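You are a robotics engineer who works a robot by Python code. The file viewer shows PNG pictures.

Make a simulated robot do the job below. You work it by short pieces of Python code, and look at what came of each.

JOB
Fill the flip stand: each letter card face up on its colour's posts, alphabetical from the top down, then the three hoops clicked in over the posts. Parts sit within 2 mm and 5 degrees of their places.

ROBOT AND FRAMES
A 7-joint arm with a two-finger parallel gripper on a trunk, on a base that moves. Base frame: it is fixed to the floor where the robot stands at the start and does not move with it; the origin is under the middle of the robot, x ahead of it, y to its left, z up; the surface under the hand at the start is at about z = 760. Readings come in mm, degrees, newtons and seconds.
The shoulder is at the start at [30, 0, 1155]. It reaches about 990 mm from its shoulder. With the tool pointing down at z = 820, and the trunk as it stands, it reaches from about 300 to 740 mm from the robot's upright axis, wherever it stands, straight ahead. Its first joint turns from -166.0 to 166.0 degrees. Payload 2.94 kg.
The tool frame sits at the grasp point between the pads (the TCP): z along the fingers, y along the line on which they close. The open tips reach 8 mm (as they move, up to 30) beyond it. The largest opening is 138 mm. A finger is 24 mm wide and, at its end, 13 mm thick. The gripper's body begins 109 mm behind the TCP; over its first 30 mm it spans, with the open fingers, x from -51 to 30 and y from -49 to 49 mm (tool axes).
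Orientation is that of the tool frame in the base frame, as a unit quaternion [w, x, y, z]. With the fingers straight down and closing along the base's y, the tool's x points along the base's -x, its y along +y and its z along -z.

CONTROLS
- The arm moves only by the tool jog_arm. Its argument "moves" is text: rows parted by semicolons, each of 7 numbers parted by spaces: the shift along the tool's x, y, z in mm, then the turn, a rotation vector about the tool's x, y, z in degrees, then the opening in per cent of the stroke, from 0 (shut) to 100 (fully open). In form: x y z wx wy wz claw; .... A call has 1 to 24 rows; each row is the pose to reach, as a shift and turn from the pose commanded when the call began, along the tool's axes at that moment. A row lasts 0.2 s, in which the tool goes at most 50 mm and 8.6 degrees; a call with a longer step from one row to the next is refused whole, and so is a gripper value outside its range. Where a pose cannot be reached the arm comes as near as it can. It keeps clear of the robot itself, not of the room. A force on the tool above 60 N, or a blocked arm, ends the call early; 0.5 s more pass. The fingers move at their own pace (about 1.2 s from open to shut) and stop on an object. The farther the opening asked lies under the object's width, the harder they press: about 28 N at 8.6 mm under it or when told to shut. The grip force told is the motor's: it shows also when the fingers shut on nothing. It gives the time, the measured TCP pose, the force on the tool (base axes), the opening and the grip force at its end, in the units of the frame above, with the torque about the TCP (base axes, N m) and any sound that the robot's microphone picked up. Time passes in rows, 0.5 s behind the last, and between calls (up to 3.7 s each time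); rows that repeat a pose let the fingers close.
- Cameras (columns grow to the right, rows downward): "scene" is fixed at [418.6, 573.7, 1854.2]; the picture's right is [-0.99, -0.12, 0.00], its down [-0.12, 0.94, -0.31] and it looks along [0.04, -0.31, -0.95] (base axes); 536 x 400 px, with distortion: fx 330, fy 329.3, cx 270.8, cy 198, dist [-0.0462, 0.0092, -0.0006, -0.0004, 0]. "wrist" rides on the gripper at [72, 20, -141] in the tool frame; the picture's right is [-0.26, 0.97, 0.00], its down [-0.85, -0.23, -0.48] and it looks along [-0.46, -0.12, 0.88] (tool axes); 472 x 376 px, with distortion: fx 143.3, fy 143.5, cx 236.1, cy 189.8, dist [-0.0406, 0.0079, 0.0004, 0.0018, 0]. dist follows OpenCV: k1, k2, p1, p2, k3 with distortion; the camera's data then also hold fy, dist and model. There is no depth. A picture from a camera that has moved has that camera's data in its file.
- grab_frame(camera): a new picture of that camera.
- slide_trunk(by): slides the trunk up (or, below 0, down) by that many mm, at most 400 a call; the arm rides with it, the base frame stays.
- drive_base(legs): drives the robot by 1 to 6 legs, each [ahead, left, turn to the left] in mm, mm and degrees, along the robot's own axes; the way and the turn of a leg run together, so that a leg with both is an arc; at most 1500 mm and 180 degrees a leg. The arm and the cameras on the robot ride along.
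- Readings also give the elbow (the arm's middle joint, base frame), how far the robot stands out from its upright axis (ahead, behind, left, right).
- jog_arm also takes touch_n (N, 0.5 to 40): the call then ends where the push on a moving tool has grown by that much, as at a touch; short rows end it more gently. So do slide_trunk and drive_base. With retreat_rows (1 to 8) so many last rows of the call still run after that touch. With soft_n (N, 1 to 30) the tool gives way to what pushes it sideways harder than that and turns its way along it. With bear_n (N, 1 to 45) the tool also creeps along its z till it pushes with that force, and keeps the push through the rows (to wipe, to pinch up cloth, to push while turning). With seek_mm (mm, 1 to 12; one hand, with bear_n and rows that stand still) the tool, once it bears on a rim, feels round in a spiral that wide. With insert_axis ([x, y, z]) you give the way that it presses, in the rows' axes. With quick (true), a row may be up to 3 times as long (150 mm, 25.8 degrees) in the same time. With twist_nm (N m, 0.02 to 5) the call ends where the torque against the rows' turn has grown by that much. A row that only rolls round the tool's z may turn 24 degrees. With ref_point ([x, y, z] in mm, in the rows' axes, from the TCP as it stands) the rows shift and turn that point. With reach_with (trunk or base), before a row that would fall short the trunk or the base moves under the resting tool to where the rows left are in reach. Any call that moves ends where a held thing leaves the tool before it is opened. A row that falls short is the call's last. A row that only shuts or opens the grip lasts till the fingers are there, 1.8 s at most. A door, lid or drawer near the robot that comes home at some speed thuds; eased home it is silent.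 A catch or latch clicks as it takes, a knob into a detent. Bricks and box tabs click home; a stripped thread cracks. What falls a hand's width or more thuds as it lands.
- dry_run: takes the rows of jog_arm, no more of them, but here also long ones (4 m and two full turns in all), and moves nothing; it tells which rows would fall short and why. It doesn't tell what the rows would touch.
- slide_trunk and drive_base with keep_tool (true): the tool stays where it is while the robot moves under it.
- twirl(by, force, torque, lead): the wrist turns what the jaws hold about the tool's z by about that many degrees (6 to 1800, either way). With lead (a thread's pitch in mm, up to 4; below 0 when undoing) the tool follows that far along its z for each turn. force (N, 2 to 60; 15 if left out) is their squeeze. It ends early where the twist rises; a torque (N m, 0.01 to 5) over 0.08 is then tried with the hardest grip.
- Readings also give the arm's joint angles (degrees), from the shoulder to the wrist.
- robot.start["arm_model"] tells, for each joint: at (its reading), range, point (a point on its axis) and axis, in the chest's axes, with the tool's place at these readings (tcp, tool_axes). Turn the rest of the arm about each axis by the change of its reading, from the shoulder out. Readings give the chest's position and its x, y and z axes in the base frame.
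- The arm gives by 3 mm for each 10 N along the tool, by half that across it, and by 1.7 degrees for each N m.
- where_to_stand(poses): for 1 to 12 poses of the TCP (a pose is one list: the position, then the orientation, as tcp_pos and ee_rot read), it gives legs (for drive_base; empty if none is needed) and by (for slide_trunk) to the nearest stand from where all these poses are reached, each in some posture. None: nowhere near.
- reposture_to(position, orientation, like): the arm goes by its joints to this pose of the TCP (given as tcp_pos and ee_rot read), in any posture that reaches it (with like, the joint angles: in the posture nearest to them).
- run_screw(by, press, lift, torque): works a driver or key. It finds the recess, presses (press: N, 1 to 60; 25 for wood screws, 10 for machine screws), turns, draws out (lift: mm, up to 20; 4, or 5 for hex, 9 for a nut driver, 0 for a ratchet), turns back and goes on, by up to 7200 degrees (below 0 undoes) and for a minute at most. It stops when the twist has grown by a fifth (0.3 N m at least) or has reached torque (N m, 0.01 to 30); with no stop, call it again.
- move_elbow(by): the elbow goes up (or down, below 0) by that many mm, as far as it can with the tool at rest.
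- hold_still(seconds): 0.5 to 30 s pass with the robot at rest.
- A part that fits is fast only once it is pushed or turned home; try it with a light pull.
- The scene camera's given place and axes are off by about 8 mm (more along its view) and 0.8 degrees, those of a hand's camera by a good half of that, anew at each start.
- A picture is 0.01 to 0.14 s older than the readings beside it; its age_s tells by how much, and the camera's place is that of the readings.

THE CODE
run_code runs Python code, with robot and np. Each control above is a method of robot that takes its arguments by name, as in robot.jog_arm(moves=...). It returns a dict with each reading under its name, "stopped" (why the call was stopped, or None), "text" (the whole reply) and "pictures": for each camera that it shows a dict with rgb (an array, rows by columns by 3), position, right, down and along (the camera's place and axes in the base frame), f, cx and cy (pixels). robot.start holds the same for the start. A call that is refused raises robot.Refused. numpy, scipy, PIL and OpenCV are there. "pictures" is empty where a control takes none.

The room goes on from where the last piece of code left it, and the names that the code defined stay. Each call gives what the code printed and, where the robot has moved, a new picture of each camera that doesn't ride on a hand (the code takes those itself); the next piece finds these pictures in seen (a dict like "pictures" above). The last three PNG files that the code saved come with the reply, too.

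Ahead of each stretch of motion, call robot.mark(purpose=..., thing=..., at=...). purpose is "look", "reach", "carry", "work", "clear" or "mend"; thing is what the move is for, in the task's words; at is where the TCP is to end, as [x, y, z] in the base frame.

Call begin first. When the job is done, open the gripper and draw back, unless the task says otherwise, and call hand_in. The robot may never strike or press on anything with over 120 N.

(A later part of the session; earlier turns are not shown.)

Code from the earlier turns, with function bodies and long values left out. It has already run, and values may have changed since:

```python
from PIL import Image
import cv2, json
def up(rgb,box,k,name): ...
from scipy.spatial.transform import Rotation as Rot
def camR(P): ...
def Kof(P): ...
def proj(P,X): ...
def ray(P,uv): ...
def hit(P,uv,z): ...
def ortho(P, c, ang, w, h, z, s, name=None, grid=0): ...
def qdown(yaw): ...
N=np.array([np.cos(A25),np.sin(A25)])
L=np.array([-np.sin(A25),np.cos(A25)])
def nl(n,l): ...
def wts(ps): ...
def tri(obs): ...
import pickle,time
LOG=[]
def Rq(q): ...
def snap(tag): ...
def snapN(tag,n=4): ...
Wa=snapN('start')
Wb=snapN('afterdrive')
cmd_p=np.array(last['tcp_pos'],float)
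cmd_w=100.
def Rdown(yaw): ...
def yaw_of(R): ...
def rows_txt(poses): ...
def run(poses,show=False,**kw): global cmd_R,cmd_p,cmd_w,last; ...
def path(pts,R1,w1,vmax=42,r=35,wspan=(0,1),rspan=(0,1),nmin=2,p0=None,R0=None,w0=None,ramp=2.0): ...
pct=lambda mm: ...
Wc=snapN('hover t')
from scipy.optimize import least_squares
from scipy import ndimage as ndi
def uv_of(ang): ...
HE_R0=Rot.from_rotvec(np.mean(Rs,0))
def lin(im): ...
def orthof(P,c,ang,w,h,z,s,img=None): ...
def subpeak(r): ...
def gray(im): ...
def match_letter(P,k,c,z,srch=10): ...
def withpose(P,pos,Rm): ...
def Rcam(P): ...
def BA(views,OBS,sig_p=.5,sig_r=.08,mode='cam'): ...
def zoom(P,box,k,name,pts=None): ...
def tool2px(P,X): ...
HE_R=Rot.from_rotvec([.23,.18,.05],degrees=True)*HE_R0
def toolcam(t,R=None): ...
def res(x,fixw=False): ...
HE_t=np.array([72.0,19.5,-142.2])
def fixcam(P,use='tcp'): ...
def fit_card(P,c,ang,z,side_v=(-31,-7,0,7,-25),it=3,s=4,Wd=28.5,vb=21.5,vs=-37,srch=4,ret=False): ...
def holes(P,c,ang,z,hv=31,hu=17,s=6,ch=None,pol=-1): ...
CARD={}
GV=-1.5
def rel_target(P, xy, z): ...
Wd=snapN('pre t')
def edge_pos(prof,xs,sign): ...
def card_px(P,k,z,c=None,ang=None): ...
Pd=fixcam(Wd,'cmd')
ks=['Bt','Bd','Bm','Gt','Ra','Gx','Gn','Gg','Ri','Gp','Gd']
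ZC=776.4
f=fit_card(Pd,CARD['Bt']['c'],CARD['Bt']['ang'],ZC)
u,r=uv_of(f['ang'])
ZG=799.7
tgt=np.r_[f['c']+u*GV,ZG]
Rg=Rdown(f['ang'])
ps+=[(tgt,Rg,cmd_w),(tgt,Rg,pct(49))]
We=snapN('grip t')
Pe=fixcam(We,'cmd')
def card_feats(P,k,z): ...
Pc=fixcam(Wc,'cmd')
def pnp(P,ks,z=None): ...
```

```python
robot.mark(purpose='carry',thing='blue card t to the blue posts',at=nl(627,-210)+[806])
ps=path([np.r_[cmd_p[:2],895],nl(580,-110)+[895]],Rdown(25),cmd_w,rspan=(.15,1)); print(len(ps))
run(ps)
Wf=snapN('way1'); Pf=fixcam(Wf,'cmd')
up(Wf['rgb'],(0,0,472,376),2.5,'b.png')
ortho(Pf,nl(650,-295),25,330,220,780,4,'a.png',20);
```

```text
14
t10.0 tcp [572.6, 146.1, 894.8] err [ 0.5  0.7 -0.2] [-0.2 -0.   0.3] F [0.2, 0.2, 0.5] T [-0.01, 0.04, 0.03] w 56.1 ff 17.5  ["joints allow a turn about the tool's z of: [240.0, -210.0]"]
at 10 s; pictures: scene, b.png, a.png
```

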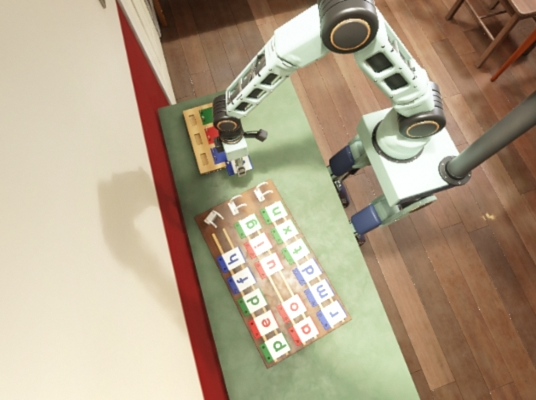

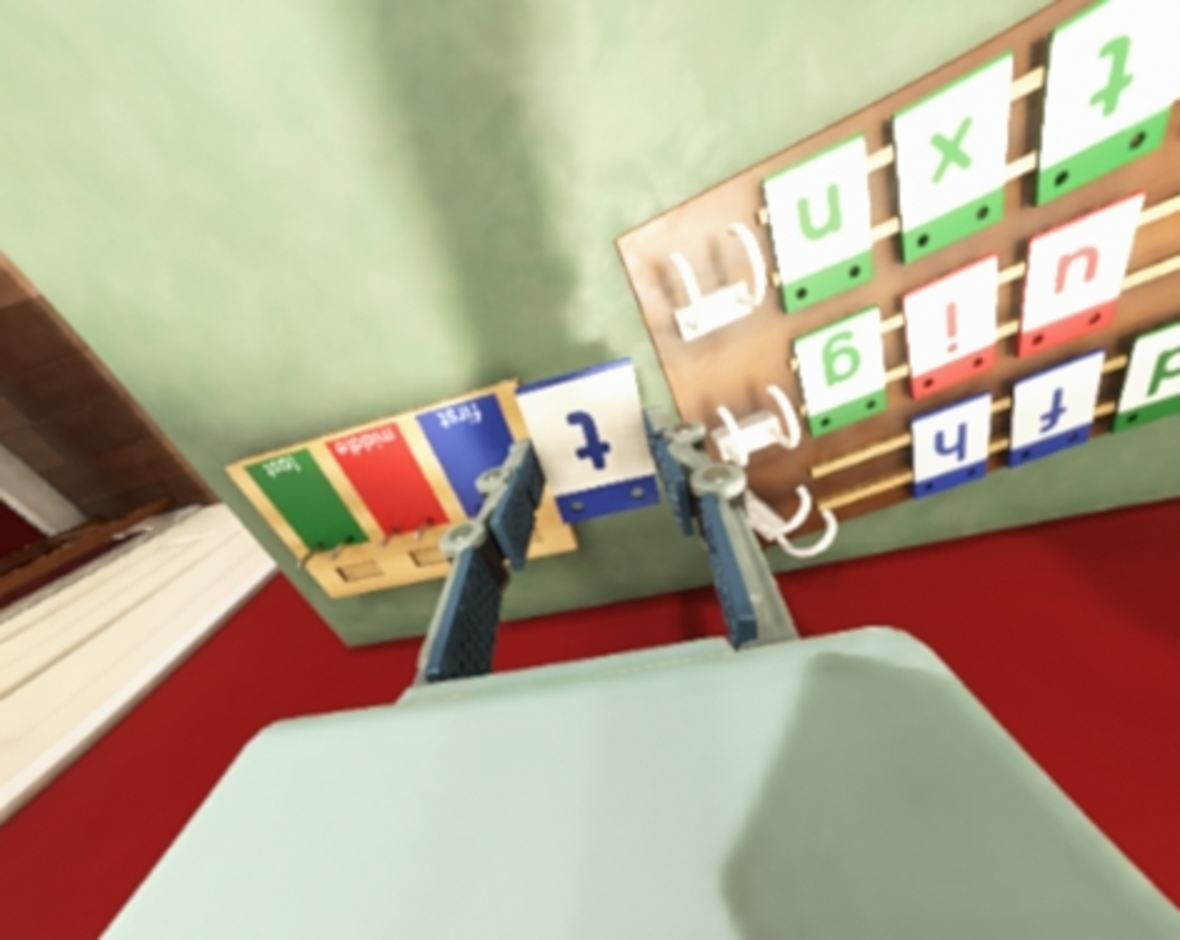

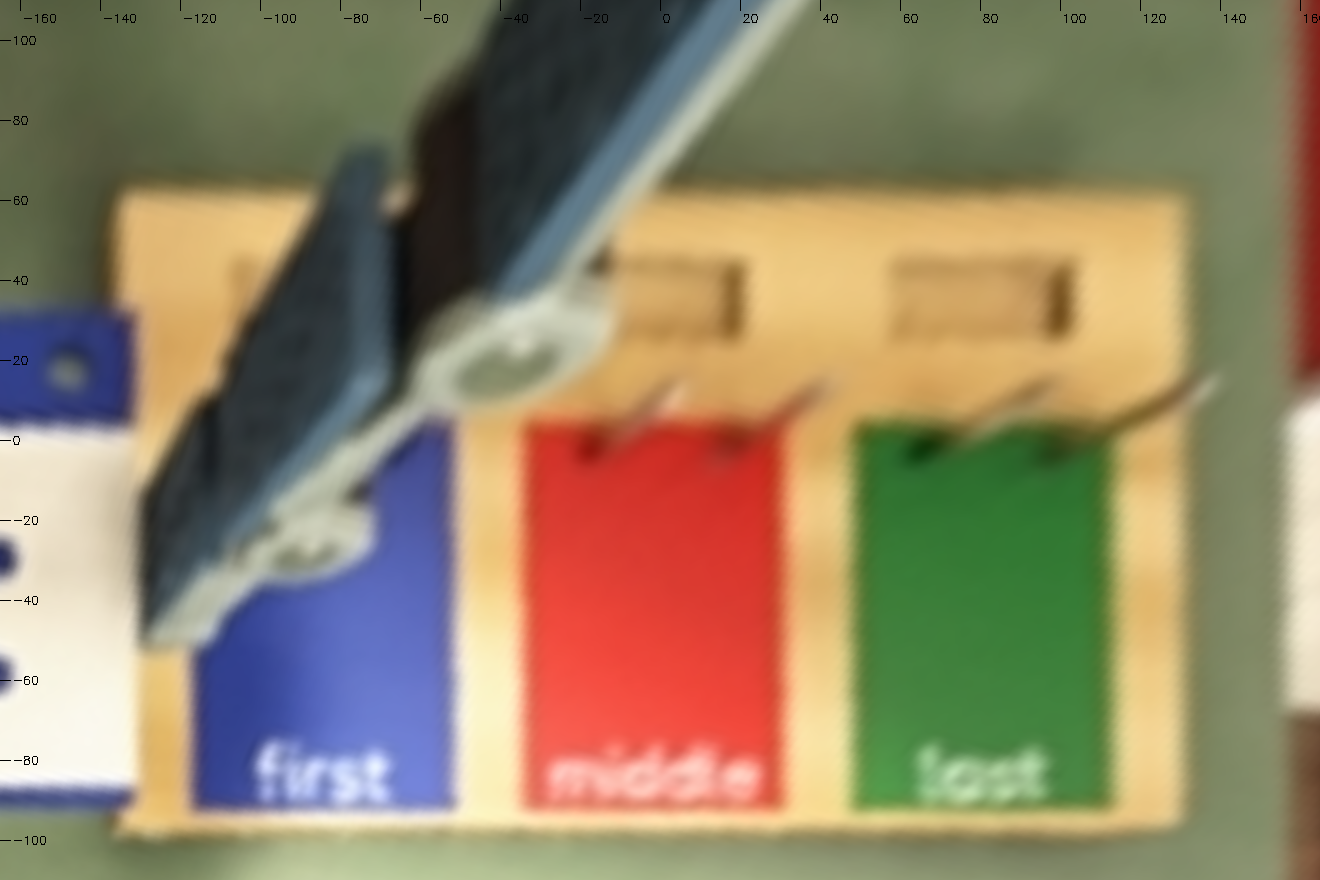

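```python
run(path([nl(570,-210)+[848]],Rdown(25),cmd_w,nmin=4))
Wg=snapN('way2',8); Pg=fixcam(Wg,'cmd')
zoom(Wg,(70,130,310,260),5.5,'b.png')
ortho(Pg,nl(650,-295),25,330,220,776,4,'a.png',20);
```

```text
t11.2 tcp [593.2, 84.8, 862.7] err [-12.1  34.2  14.7] [0. 0. 0.] F [-0.3, -0.2, -1.2] T [0.01, 0.04, 0.0] w 48.4 ff 0.0 STOP:stopped in row 5: the held thing left the tool; the commanded pose is now the measured one ["joints allow a turn about the tool's z of: [240.0, -200.0]", 'stopped in row 5: the held thing left the tool; the commanded pose is now the measured one']
at 11 s; pictures: scene, b.png, a.png
```

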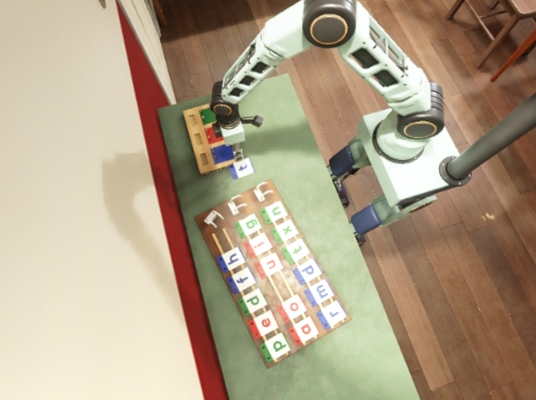

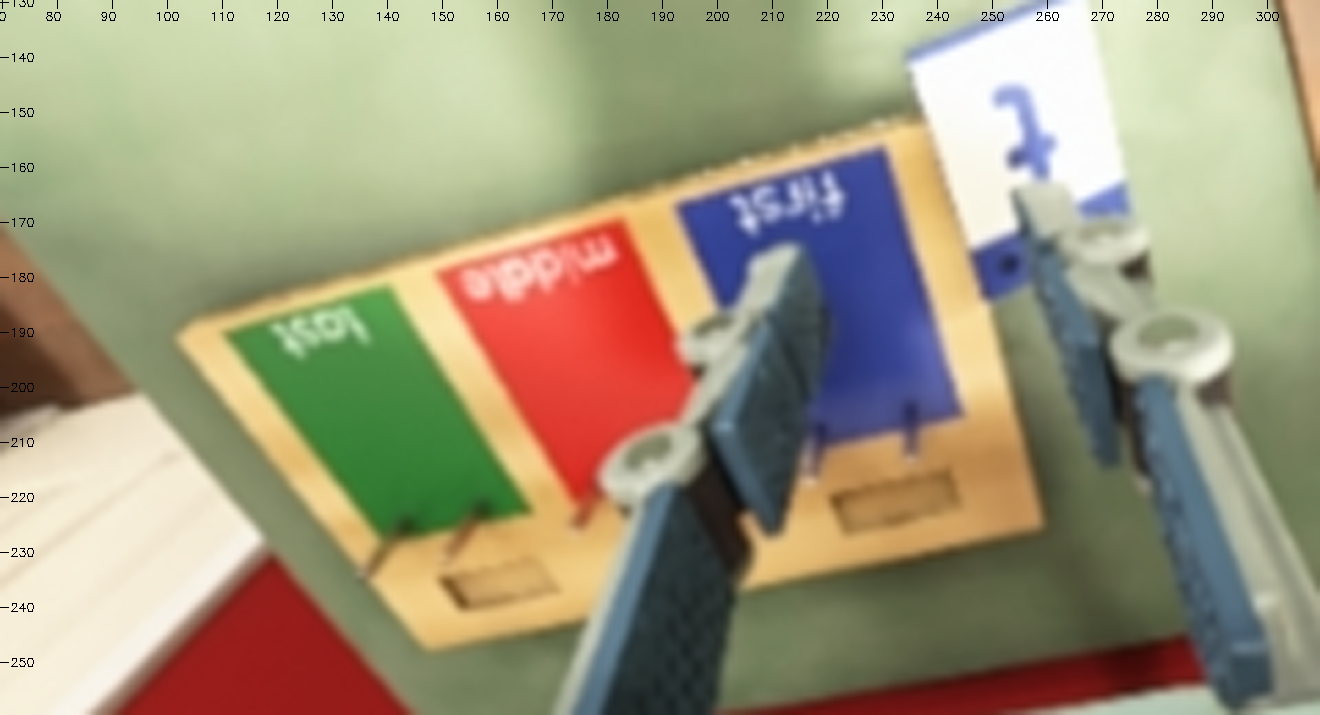

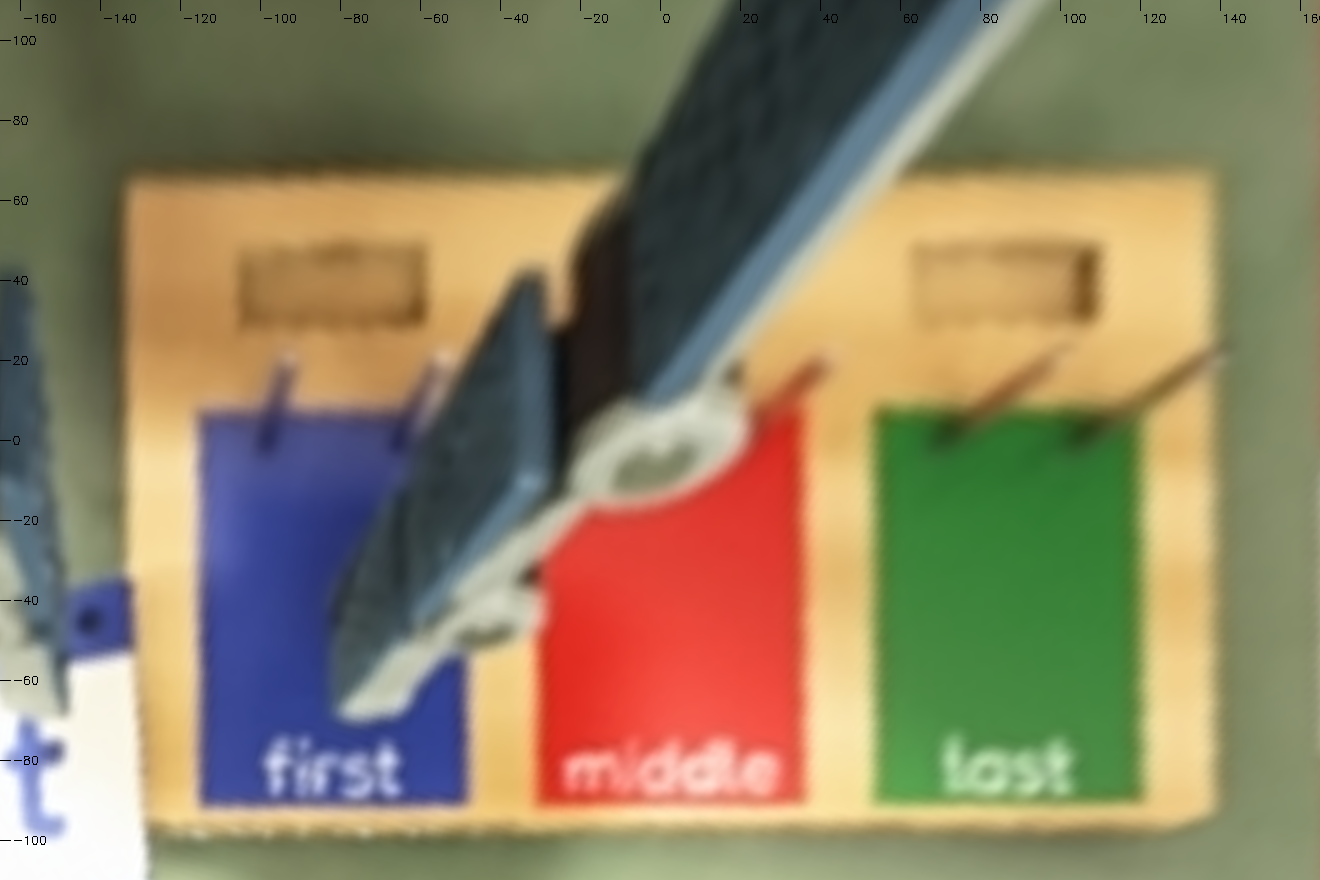

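```python
a=zoom(We,(190,135,290,220),7,None); b=zoom(Wf,(190,135,290,220),7,None)
Image.fromarray(np.hstack([a,b])).save('a.png')
def inhand_cam(P):
    # camera in a frame where the tool points down at origin, yaw 0
    R=Rdown(0); return withpose(P,R.apply(HE_t),R*HE_R)
for P in (We,Wf):
    Q=inhand_cam(P); f=fit_card(Q,[1.5,0],0,-24,side_v=(-33,-29,-25,-20,-16)); print(f,holes(Q,f['c'],f['ang'],-24))
S1=seen['scene']
up(S1['rgb'],(190,120,280,200),12,'b.png')
zoom(Wg,(200,110,310,210),10,'c.png');
```

```text
{'c': array([ 0.56, -0.05]), 'ang': np.float64(-0.013320567982175381), 'w': np.float64(56.418433658931576), 'l': np.float64(58.39338841416069), 'mad': 0.055912250793111795} [[-16.68  30.97   0.35   6.08]
 [ 17.15  31.03   0.31   6.11]]
{'c': array([ 0.51, -0.01]), 'ang': np.float64(0.06167820245357552), 'w': np.float64(56.431413783599005), 'l': np.float64(58.35099800466857), 'mad': 0.04790896792250621} [[-16.68  29.93   0.43   5.23]
 [ 16.98  30.04   0.3    5.21]]
at 11 s; pictures: a.png, b.png, c.png
```

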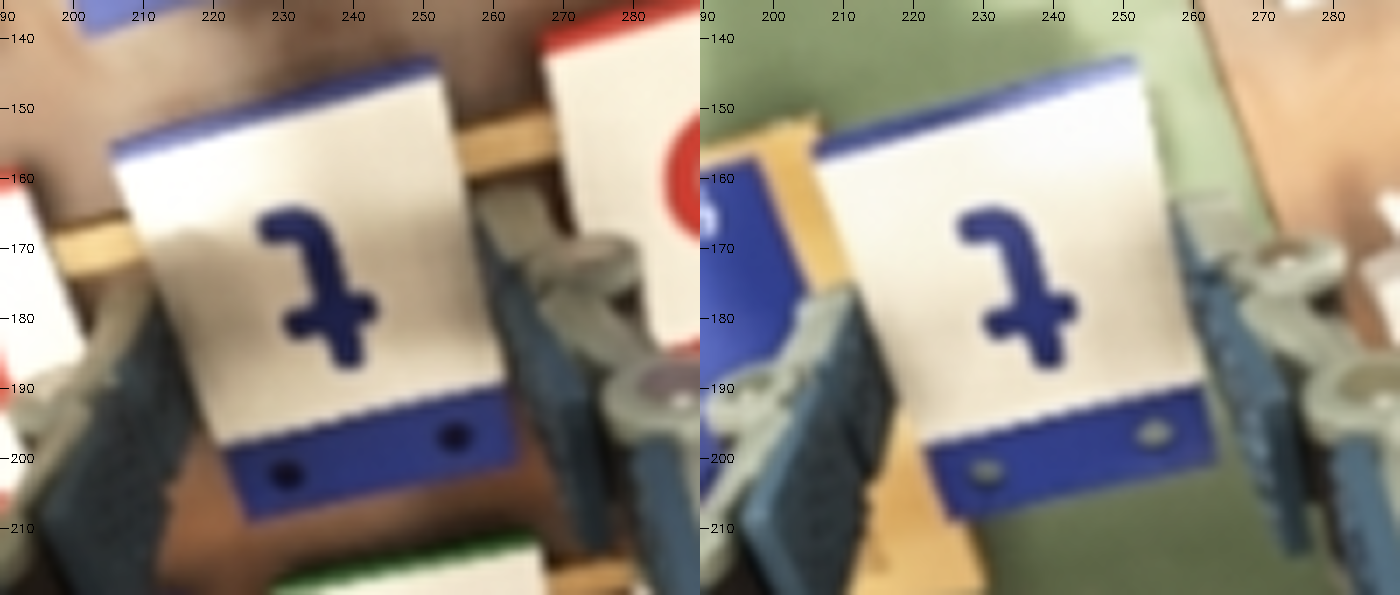

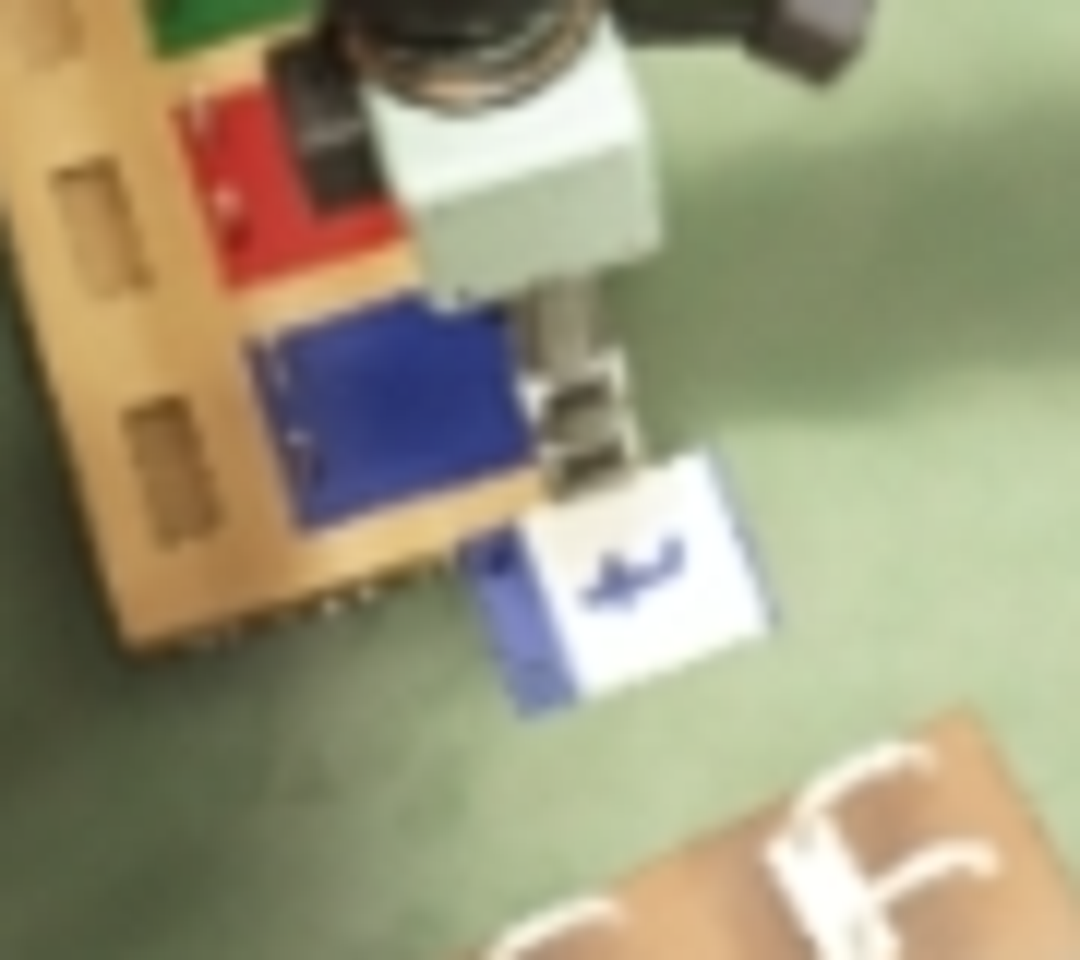

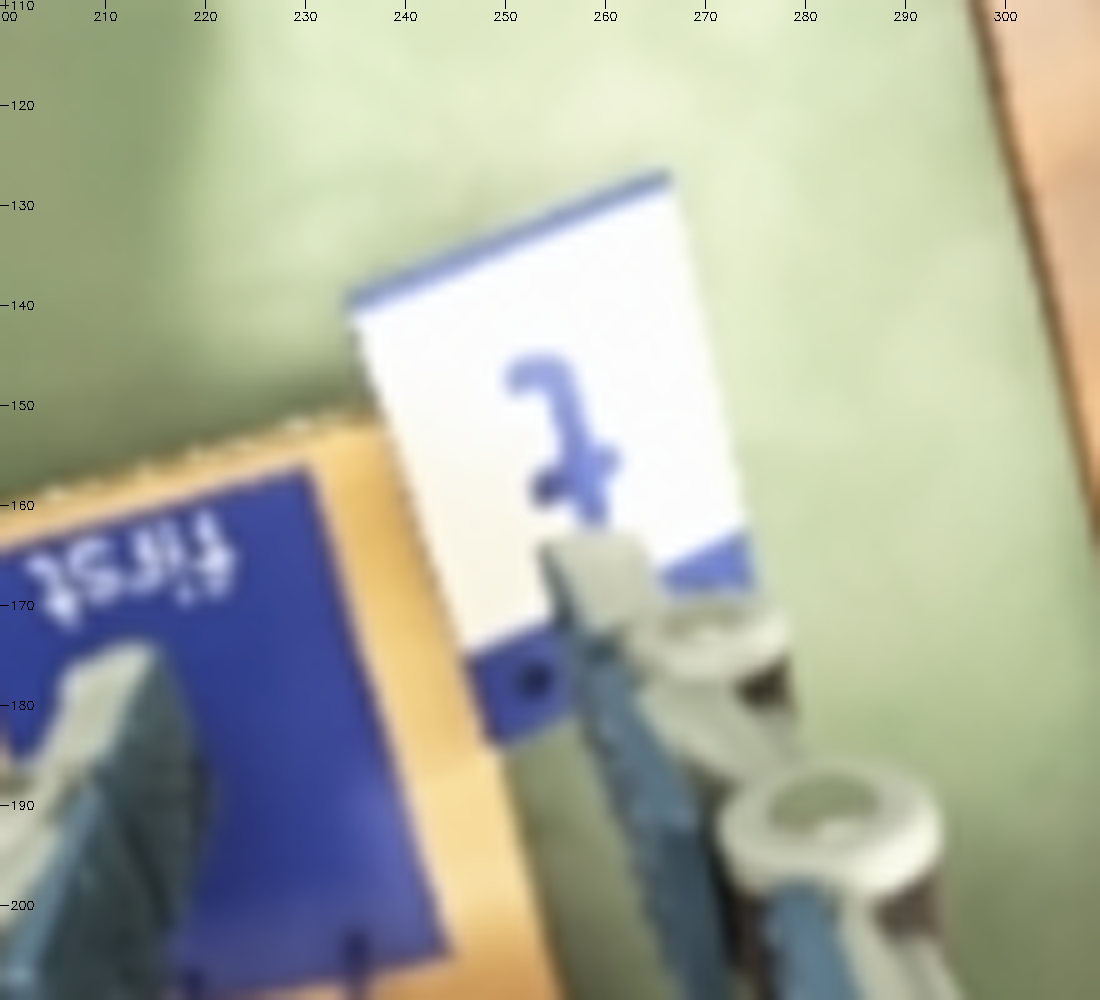

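```python
def meas_edges(P,X,T,srch=2.5,mask=None,mingrad=.04,pol=None):
    """X points on model edges, T tangents (3D), pol: outward 3D normals. returns idx, measured px, px normal"""
    img=lin(P['rgb']); c=(X-P['position'])@camR(P).T
    p=proj(P,X); t=proj(P,X+T*.5)-p; t/=np.linalg.norm(t,axis=1,keepdims=True); n=np.c_[-t[:,1],t[:,0]]
    if pol is not None: n*=np.sign(((proj(P,X+pol*.5)-p)*n).sum(1))[:,None]
    ss=np.arange(-srch-1,srch+1.01,.125); pr=0
    for o in(-1,-.5,0,.5,1):
        m=(p[:,None]+n[:,None]*ss[None,:,None]+t[:,None]*o).astype(np.float32)
        pr=pr+cv2.remap(img,m[...,0],m[...,1],cv2.INTER_CUBIC)/5
    pr=pr@np.array([.3,.59,.11],np.float32)
    g=np.abs(ndi.gaussian_filter1d(pr,3,axis=1,order=1))*8
    H,W_=img.shape[:2]; idx=[];q=[]
    for j in range(len(X)):
        if c[j,2]<20 or np.hypot(c[j,0],c[j,1])/c[j,2]>2.4 or not(5<p[j,0]<W_-5 and 5<p[j,1]<H-5): continue
        if mask is not None and mask[int(p[j,1]+.5),int(p[j,0]+.5)]: continue
        gg=g[j]; i=int(np.argmax(gg[8:-8]))+8
        if gg[i]<mingrad or i in(8,len(gg)-9): continue
        th=gg[i]*.5; a=i;b=i
        while a>0 and gg[a-1]>th:a-=1
        while b<len(gg)-1 and gg[b+1]>th:b+=1
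        w=gg[a:b+1]-th; idx.append(j); q.append(p[j]+n[j]*(ss[a:b+1]*w).sum()/w.sum())
    idx=np.array(idx,int); return idx,np.array(q).reshape(-1,2),n[idx]
def handmask(P,held=False,grow=3):
    m=np.zeros((376,472),np.uint8); C=toolcam(HE_t); w=P['width']/2; tip=tipz(P['width'])
    def hull(pts): cv2.fillConvexPoly(m,cv2.convexHull(proj(C,np.array(pts,float)).round().astype(np.int32)),1)
    for s in(1,-1):
        hull([[x,s*y,z] for x in(-12,12) for y,z in[(w,tip),(w+13,tip),(w,tip-68),(w+28,tip-68),(w+26,tip-28)]])
        hull([[x,s*y,z] for x in(-13,13) for y,z in[(w,tip-62),(w+28,tip-62),(8,-110),(45,-110)]])
    cv2.fillPoly(m,[np.array([[0,376],[38,376],[104,289],[160,277],[291,254],[360,250],[472,362],[472,376]])],1)
    if held: hull([[x,y,z] for x in(-43,43) for y in(-29,29) for z in(20,28)])
    return cv2.dilate(m,np.ones((2*grow+1,)*2,np.uint8))
def tipz(w): return 30-(100-np.sqrt(100**2-max(w/2-6.4,0)**2))+.5*(w<100)
print(tipz(62.2),tipz(56),tipz(138))
def frame2(c,ang,z):
    u,r=uv_of(ang); return np.r_[c[:2],z],np.r_[r,0],np.r_[u,0]
def rect_pts(x0,x1,y0,y1,step=5,m=4,sides='LRBT'):
    X=[];T=[];O=[]
    for s in sides:
        if s in'LR':
            for y in np.arange(y0+m,y1-m+.01,step): X.append([x0 if s=='L' else x1,y]);T.append([0,1]);O.append([-1 if s=='L' else 1,0])
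        else:
            for x in np.arange(x0+m,x1-m+.01,step): X.append([x,y0 if s=='B' else y1]);T.append([1,0]);O.append([0,-1 if s=='B' else 1])
    return np.array(X,float),np.array(T,float),np.array(O,float)
# white field of a card
CX,CT,CO=rect_pts(-28,28,-36.8,21.3,step=6,m=4)
k=~((np.abs(CO[:,0])>0)&((np.abs(CX[:,1]-16.5)<7)|(np.abs(CX[:,1]+21)<7))); CXr,CTr,COr=CX[k],CT[k],CO[k]
# pads: params pitch, halfw, near, far
def pad_model(sp,cols=(-1,0,1)):
    pitch,hw,y0,y1=sp; Xs=[];Ts=[];Os=[];ci=[]
    for c in cols:
        for y in np.linspace(.06,.86,14):
            for s in(-1,1): Xs.append([c*pitch+s*hw,y0+(y1-y0)*y]);Ts.append([0,1]);Os.append([s,0]);ci.append(c)
        for x in(-29,-26,-8,-4,0,4,8,26,29): Xs.append([c*pitch+x,y1]);Ts.append([1,0]);Os.append([0,1]);ci.append(c)
        for x in(-29,-26,-23,23,26,29): Xs.append([c*pitch+x,y0]);Ts.append([1,0]);Os.append([0,-1]);ci.append(c)
    return np.array(Xs),np.array(Ts,float),np.array(Os,float),np.array(ci)
def lift2(fr,X,vec=False): return (0 if vec else fr[0])+X[:,:1]*fr[1]+X[:,1:2]*fr[2]
Wa['cmd']=(Wa['tcp'],Rq(Wa['q'])); Wb['cmd']=(Wb['tcp'],Rq(Wb['q']))
ST=np.r_[nl(649,-296.5),25,777]; SP=np.array([84,33.2,-90,8.])
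ims=[]
for P in (Wa,Wb,Wf,Wg):
    Q=fixcam(P,'cmd'); X,T,O,ci=pad_model(SP); fr=frame2(ST,ST[2],ST[3]); m=handmask(P,P is Wf)
    p=proj(Q,lift2(fr,X)); b=(int(p[:,0].min())-12,int(p[:,1].min())-12); b=(b[0],b[1],b[0]+165,b[1]+105)
    Q2=dict(Q); Q2['rgb']=(Q['rgb']*(1-.3*m[...,None])).astype(np.uint8); ims.append(zoom(Q2,b,4,None,p))
Image.fromarray(np.vstack([np.hstack(ims[:2]),np.hstack(ims[2:])])).save('a.png')
up(Wg['rgb'],(0,0,472,376),2.5,'b.png')
```

```text
27.40154797525166 28.139336335311086 7.9823056853283845
at 11 s; pictures: a.png, b.png
```

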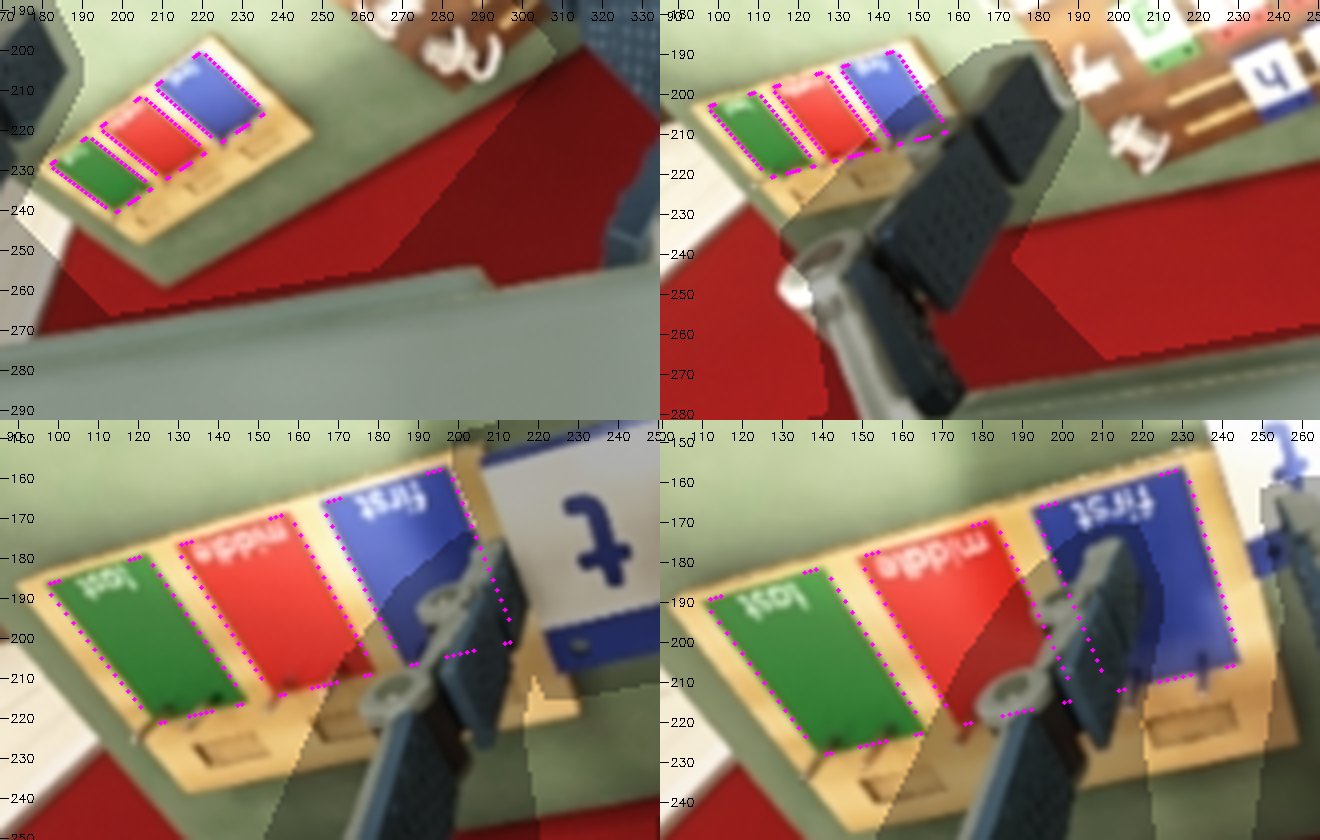

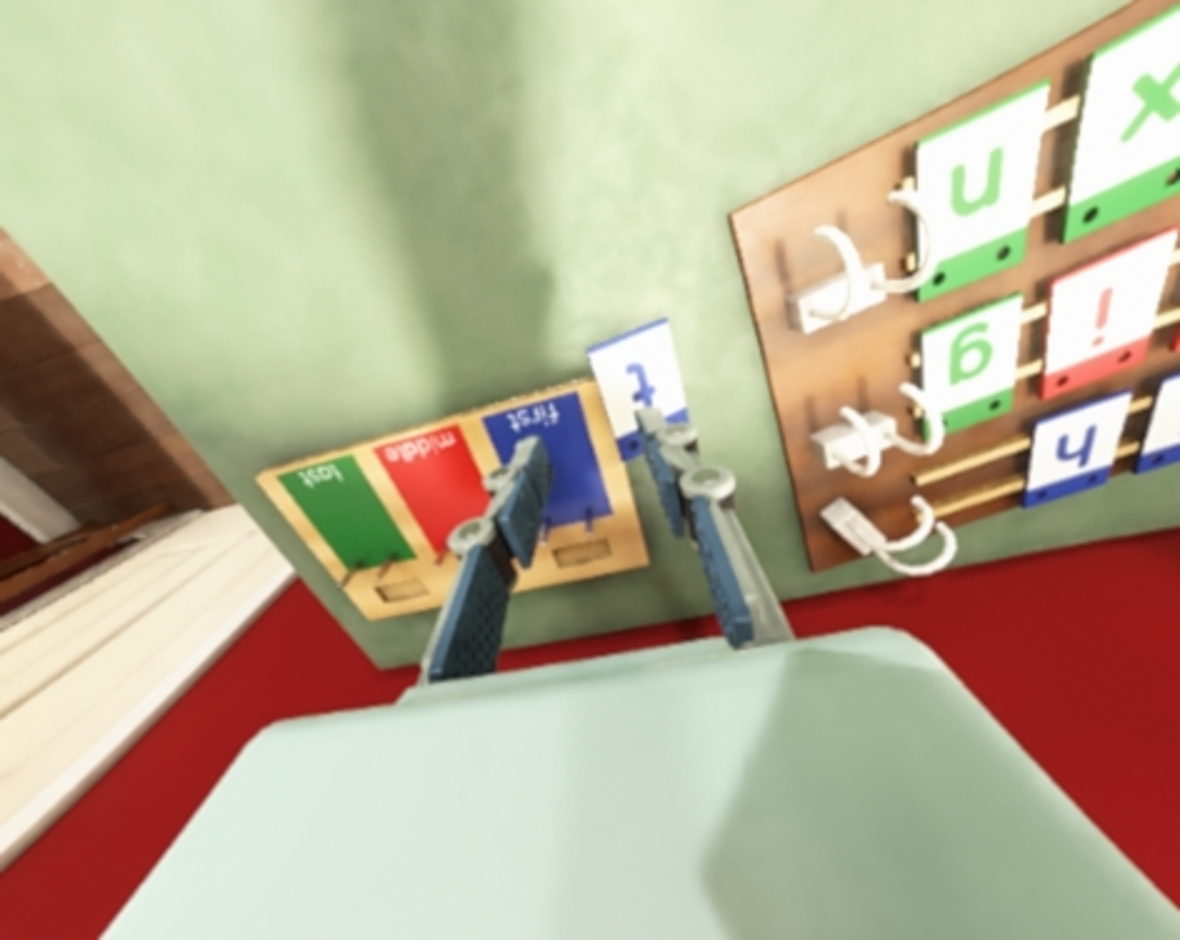

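```python
def rv(v):
    v=np.radians(v); return cv2.Rodrigues(np.asarray(v,float))[0]
def campose(P,d,her=np.zeros(3),het=np.zeros(3)):
    p,R=P['base']; Rm=rv(d[3:])@R.as_matrix(); Q=dict(P); M=Rm@rv(her)@HE_R.as_matrix()
    Q['position']=p+d[:3]+Rm@(HE_t+het); Q['right'],Q['down'],Q['along']=M[:,0],M[:,1],M[:,2]; return Q
def setbase(P):
    # blend of command and readings
    p,R=P['cmd']; P['base']=(.5*p+.5*(P['tcp']-np.array([.3,.8,.0])),Rot.from_rotvec(.8*(Rq(P['q'])*R.inv()).as_rotvec())*R)
    P.setdefault('d',np.zeros(6))
views=[Wa,Wb,Wc,Wd,We,Wf,Wg]
for P in views: setbase(P); P['mask']=handmask(P,P is Wf or P is We); P['gone']=set() if P in views[:0] else set()
for P in (We,Wf,Wg): P['gone']={'Bt'}
ck=list(CARD)
from scipy.sparse import lil_matrix
def jointBA(views,it=3,freeHE=True):
    global ST,SP,ZC,HE_R,HE_t,BIAS
    for _ in range(it):
        obs=[]
        for vi,P in enumerate(views):
            Q=campose(P,P['d'])
            ii=[];qq=[];nn=[];cc=[]
            for j,k in enumerate(ck):
                if k in P['gone']: continue
                fr=frame2(CARD[k]['c'],CARD[k]['ang'],ZC)
                if np.linalg.norm(fr[0]-Q['position'])>560: continue
                i,q,n=meas_edges(Q,lift2(fr,CXr),lift2(fr,CTr,1),2,P['mask'],.08,lift2(fr,COr,1))
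                if len(i)>6: ii.append(i);qq.append(q);nn.append(n);cc.append(np.full(len(i),j))
            co=(np.concatenate(ii),np.concatenate(qq),np.concatenate(nn),np.concatenate(cc)) if ii else None
            X,T,O,ci=pad_model(SP); fr=frame2(ST,ST[2],ST[3]); po=None
            if P.get('pads',True) and np.linalg.norm(fr[0]-Q['position'])<720 and P not in() :
                ok=np.isin(ci,P.get('cols',(-1,0,1)))
                i,q,n=meas_edges(Q,lift2(fr,X[ok]),lift2(fr,T[ok],1),1.6,P['mask'],.05,lift2(fr,O[ok],1))
                if len(i)>10: po=(np.where(ok)[0][i],q,n)
            obs.append((co,po))
        nv=len(views)
        def unp(x): return x[:3],x[3:5],x[5],x[6:10],x[10:14],x[14:18],x[18:18+6*nv].reshape(-1,6),x[18+6*nv:].reshape(-1,3)
        def res(x):
            her,hxy,zc,st,sp,b,D,C=unp(x); het=np.r_[hxy,0]
            r=[her/.3,hxy/.4,[(b[2])/2,(b[3])/1e-3],(D[:,:3]/.6).ravel(),(D[:,3:]/.1).ravel(),(C-C0_).ravel()/20]
            X,T,O,ci=pad_model(sp); XP=lift2(frame2(st,st[2],st[3]),X)
            a=np.radians(C[:,2]); Uc=np.c_[np.cos(a),np.sin(a)]; Rc=np.c_[np.sin(a),-np.cos(a)]
            for (co,po),P,d in zip(obs,views,D):
                Q=campose(P,d,her,het)
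                if co is not None:
                    i,q,n,j=co; xy=C[j,:2]+Rc[j]*CXr[i,:1]+Uc[j]*(CXr[i,1:]+b[2]*COr[i,1:])
                    r.append((((q-proj(Q,np.c_[xy,np.full(len(i),zc)]))*n).sum(1)-b[0])/.2)
                if po is not None:
                    i,q,n=po; r.append((((q-proj(Q,XP[i]))*n).sum(1)-b[1])/.2)
            return np.concatenate(r)
        C0_=np.array([np.r_[CARD[k]['c'],CARD[k]['ang']] for k in ck])
        x0=np.r_[np.zeros(5),ZC,ST,SP,BIAS,np.array([P['d'] for P in views]).ravel(),C0_.ravel()]
        s=least_squares(res,x0,loss='soft_l1',max_nfev=12,x_scale='jac'); her,hxy,ZC,ST,SP,BIAS,D,C=unp(s.x)
        sd=np.sqrt(np.diag(np.linalg.pinv(s.jac.T@s.jac)))
        for P,d in zip(views,D): P['d']=d
        for k,c in zip(ck,C): CARD[k]['c']=c[:2]; CARD[k]['ang']=c[2]
    print('her',her,sd[:3],'hxy',hxy,'ZC',ZC,sd[5],'ST',ST,sd[6:10],'SP',SP,sd[10:14],'bias',BIAS,'mad px',np.median(np.abs(s.fun))*.2); print(D)
    return her,hxy
BIAS=np.zeros(4)
for P in (Wc,Wd,We): P['pads']=False
t0=time.time()
_jb=jointBA
import types
```

```text
at 11 s; pictures: none, as the robot has not moved
```

```python
her,hxy=jointBA(views,it=3); print(time.time()-t0)
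print('stand n,l',ST[:2]@N,ST[:2]@L)
```

```text
her [-0.19  0.    0.11] [0.05 0.05 0.1 ] hxy [-0.14  0.05] ZC 775.3588383980127 0.426726232487932 ST [996.14 140.35  25.19 776.73] [0.84 1.29 0.1  1.22] SP [  83.28   33.44 -404.51 -305.78] [0.42 0.39 0.42 0.64] bias [ 0.43 -0.18 -0.11  0.  ] mad px 0.09735794453829366
[[ 0.79 -0.7  -0.21 -0.05  0.07  0.05]
 [-0.09 -0.34  1.1   0.1  -0.01  0.02]
 [ 0.48  0.67  0.26  0.05  0.01 -0.07]
 [-0.48 -0.2   0.25 -0.03  0.11 -0.08]
 [ 0.1   0.14  0.38  0.02  0.01 -0.02]
 [-0.16 -0.09 -1.5  -0.14 -0.03 -0.02]
 [-0.35  0.64 -1.62 -0.   -0.08  0.12]]
8.77642011642456
stand n,l 962.1274699195357 -293.7899508745917
at 11 s; pictures: none, as the robot has not moved
```

```python
def regauge(far=8.5):
    global ST,SP
    u,r=uv_of(ST[2]); sh=SP[3]-far; ST[:2]=ST[:2]+u*sh; SP[2]-=sh; SP[3]=far
regauge(); print(ST,SP,ST[:2]@N,ST[:2]@L)
def applyHE(her,hxy):
    global HE_R,HE_t
    HE_R=Rot.from_rotvec(her,degrees=True)*HE_R; HE_t=HE_t+np.r_[hxy,0]
applyHE(her,hxy)
Pg=campose(Wg,Wg['d']); Pf=campose(Wf,Wf['d'])
def st2w(x,y,z=0):
    fr=frame2(ST,ST[2],ST[3]); return fr[0]+x*fr[1]+y*fr[2]+np.array([0,0,z])
def w2st(X):
    fr=frame2(ST,ST[2],ST[3]); d=np.asarray(X)-fr[0]; return np.stack([d@fr[1],d@fr[2],d[...,2]],-1)
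posts=lambda h: np.array([st2w(c*SP[0]+s*17,0,h) for c in(-1,0,1) for s in(-1,1)])
a=zoom(Wg,(205,195,250,230),14,None,proj(Pg,np.r_[posts(0),posts(30)]))
b=zoom(Wg,(130,210,185,245),14,None,proj(Pg,np.r_[posts(0),posts(30)]))
c=zoom(Wf,(115,205,160,240),14,None,proj(Pf,np.r_[posts(0),posts(30)]))
d=zoom(Wf,(140,195,195,230),14,None,proj(Pf,np.r_[posts(0),posts(30)]))
Image.fromarray(np.vstack([np.hstack([a,b]),np.hstack([c,d])])).save('a.png')
ortho(Pg,st2w(-83,10),ST[2],100,100,ST[3],10,'b.png',10)
# fallen card
def fit_card6(P,p,R,mask,it=4,prior=None,sides=None,srch=2.5):
    X,T,O=CX,CT,CO
    for _ in range(it):
        M=R.as_matrix(); fr=(p,M[:,0],M[:,1])
        i,q,n=meas_edges(P,lift2(fr,X),lift2(fr,T,1),srch,mask,.04,lift2(fr,O,1))
        def res(x):
            M2=rv(x[3:])@M; r=(((q-proj(P,lift2((p+x[:3],M2[:,0],M2[:,1]),X[i])))*n).sum(1)-BIAS[0]*.6)/.15
            return r if prior is None else np.r_[r,prior(p+x[:3],M2)]
        s=least_squares(res,np.zeros(6),loss='soft_l1'); p=p+s.x[:3]; R=Rot.from_matrix(rv(s.x[3:])@M); srch=min(srch,1.8)
    return p,R,np.sqrt(np.diag(np.linalg.inv(s.jac.T@s.jac))),np.median(np.abs(s.fun))*.15,len(i)
ip=np.array([(234.6,141.2),(267.2,128.3),(274.2,162.2),(246.3,175.0)]); op=np.array([(28,-36.8,0),(-28,-36.8,0),(-28,21.3,0),(28,21.3,0.)])
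def r0(x): return (proj(Pg,x[:3]+op@(rv(x[3:])@Rot.from_euler('z',25-90,degrees=True).as_matrix()).T)-ip).ravel()
s=least_squares(r0,np.r_[nl(570,-135),770,-12*N,0]); print(s.x,s.fun)
pF,RF=s.x[:3],Rot.from_rotvec(s.x[3:],degrees=True)*Rot.from_euler('z',-65,degrees=True)
mk=np.zeros((376,472),np.uint8); cv2.fillPoly(mk,[np.array([[251,160],[266,160],[268,168],[272,170],[290,200],[258,200],[254,178]])],1)
pF,RF,sd,mad,n=fit_card6(Pg,pF,RF,mk); print(pF,w2st(pF),RF.as_euler('ZYX',degrees=True),sd,mad,n)
for cx in(-28,28):
    for cy in(-40,40): print(cx,cy,w2st(pF+RF.apply([cx,cy,0])))
```

```text
[711.75   6.6   25.19 776.73] [ 83.28  33.44 -90.24   8.5 ] 647.8523879819697 -294.81253675246745
[576.24 117.77 769.87 -16.61  -8.15   3.56] [ 0.31  0.06 -0.21 -0.08  0.22 -0.04 -0.34  0.06]
[576.64 118.13 767.66] [-158.42  -74.8    -9.06] [-61.57 -19.7    0.49] [0.15 0.15 0.78 0.67 0.49 0.24] 0.04005884885811731 31
-28 -40 [-182.36 -116.22  -18.83]
-28 40 [-187.12  -36.36  -18.18]
28 -40 [-129.73 -113.24    0.05]
28 40 [-134.48  -33.38    0.7 ]
at 11 s; pictures: a.png, b.png
```

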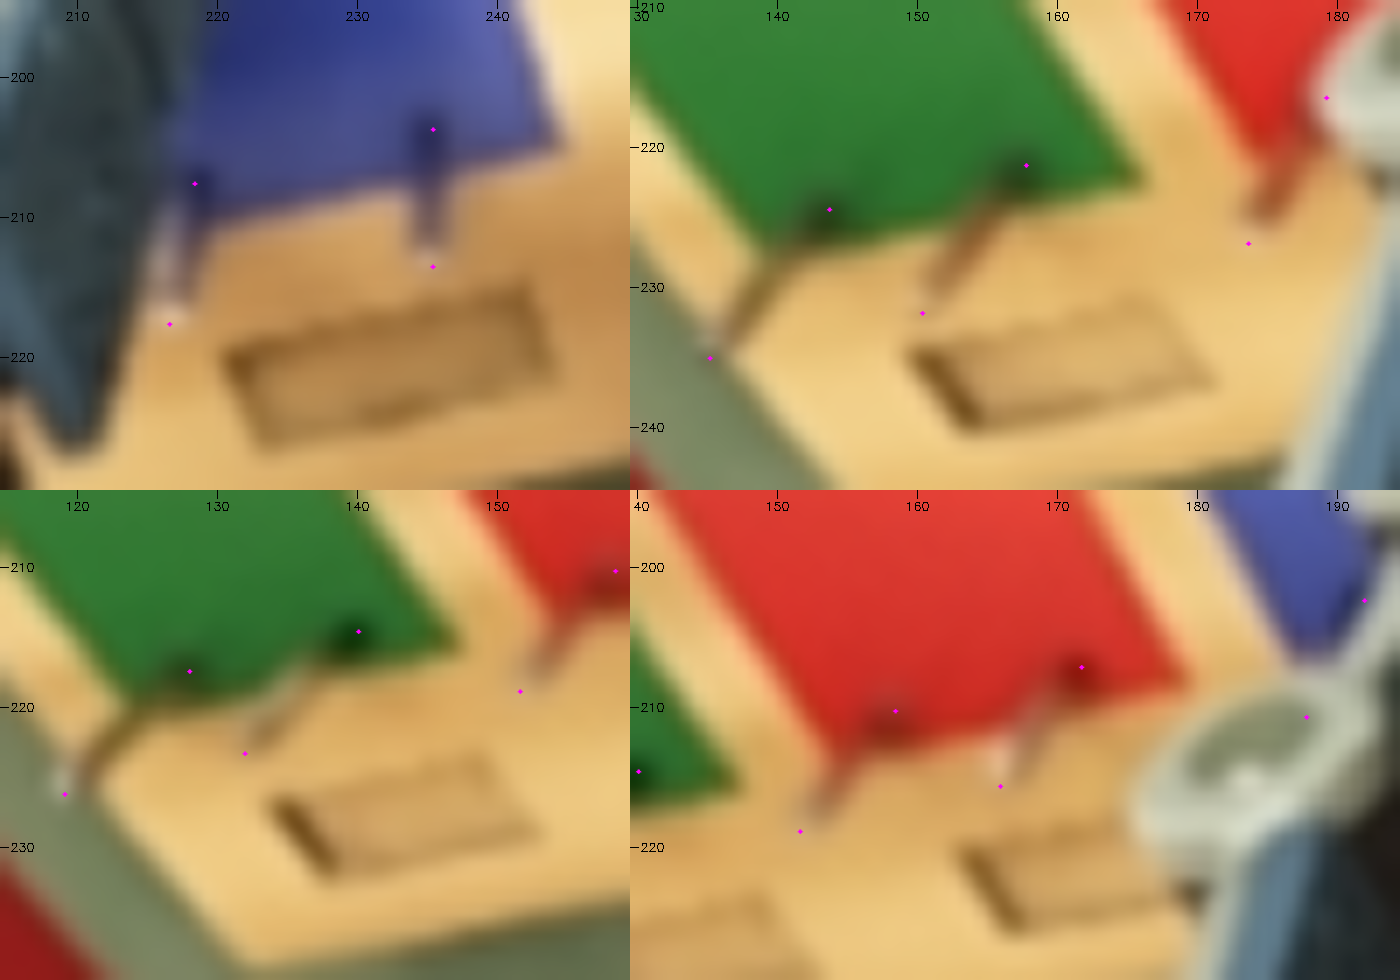

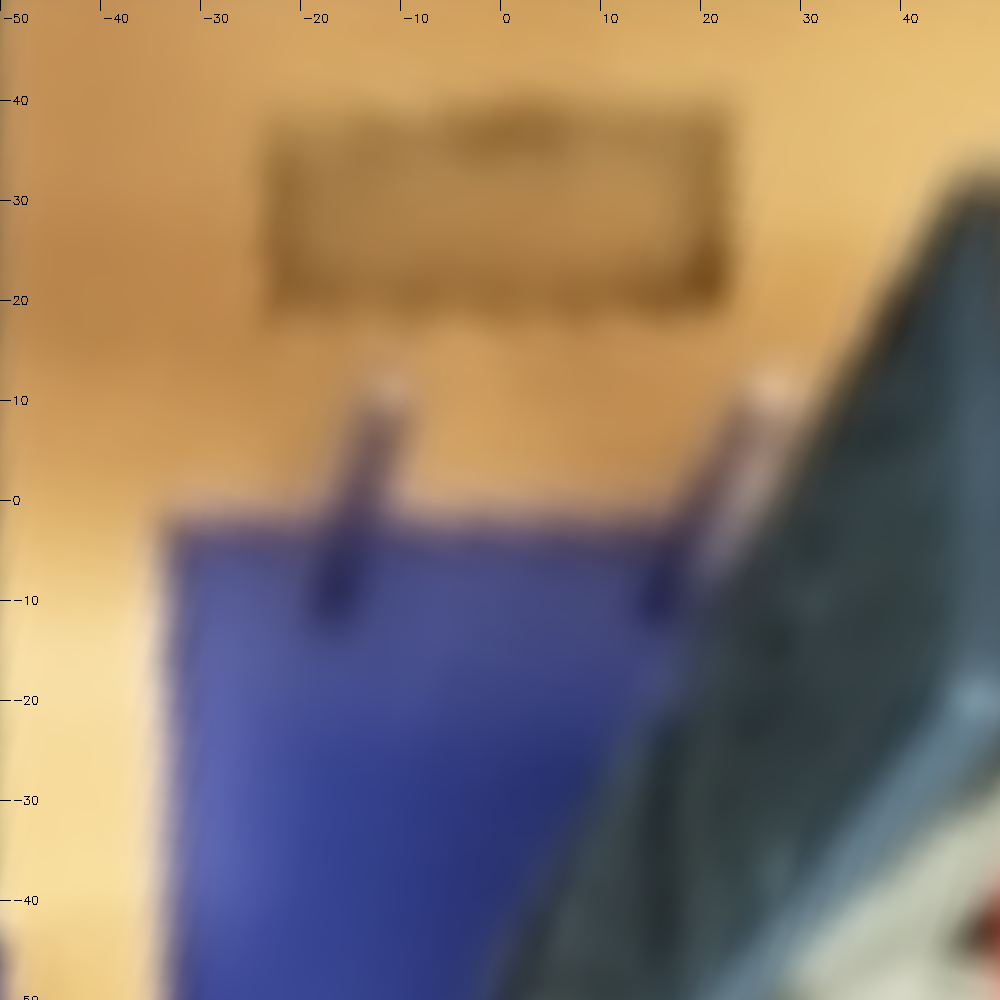

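```python
def tool_for_ends(RF):
    M=RF.as_matrix(); x=M[:,0]; z=-M[:,2]; return Rot.from_matrix(np.c_[x,np.cross(z,x),z])
nF=RF.as_matrix()[:,2]
pF0=pF+ (Pg['position']-pF)/np.linalg.norm(Pg['position']-pF)*2
Rt=tool_for_ends(RF); tgt=pF0+nF*(tipz(89)+32); print(tgt,yaw_of(Rt))
ps=path([tgt+[0,0,22],tgt],Rt,pct(89.8),wspan=(0,.6)); print(len(ps))
print(robot.dry_run(moves=rows_txt(ps))['text'])
robot.mark(purpose='mend',thing='fallen blue card t',at=list(pF0+nF*19))
run(ps)
Wh=snapN('pre fallen',6); setbase(Wh); Wh['mask']=handmask(Wh); Wh['gone']={'Bt'}
Ph=campose(Wh,Wh['d'])
up(Wh['rgb'],(0,0,472,376),2.5,'b.png')
```

```text
[566.94 133.82 821.31] 118.42965249645697
15
every row is in reach
t14.7 tcp [568.2, 134.2, 821.3] err [ 1.3  0.4 -0. ] [ 0.  -0.1  0.3] F [0.5, 0.5, -0.4] T [0.0, 0.0, 0.04] w 89.2 ff 0.0  ["joints allow a turn about the tool's z of: [320.0, -130.0]"]
at 15 s; pictures: scene, b.png
```

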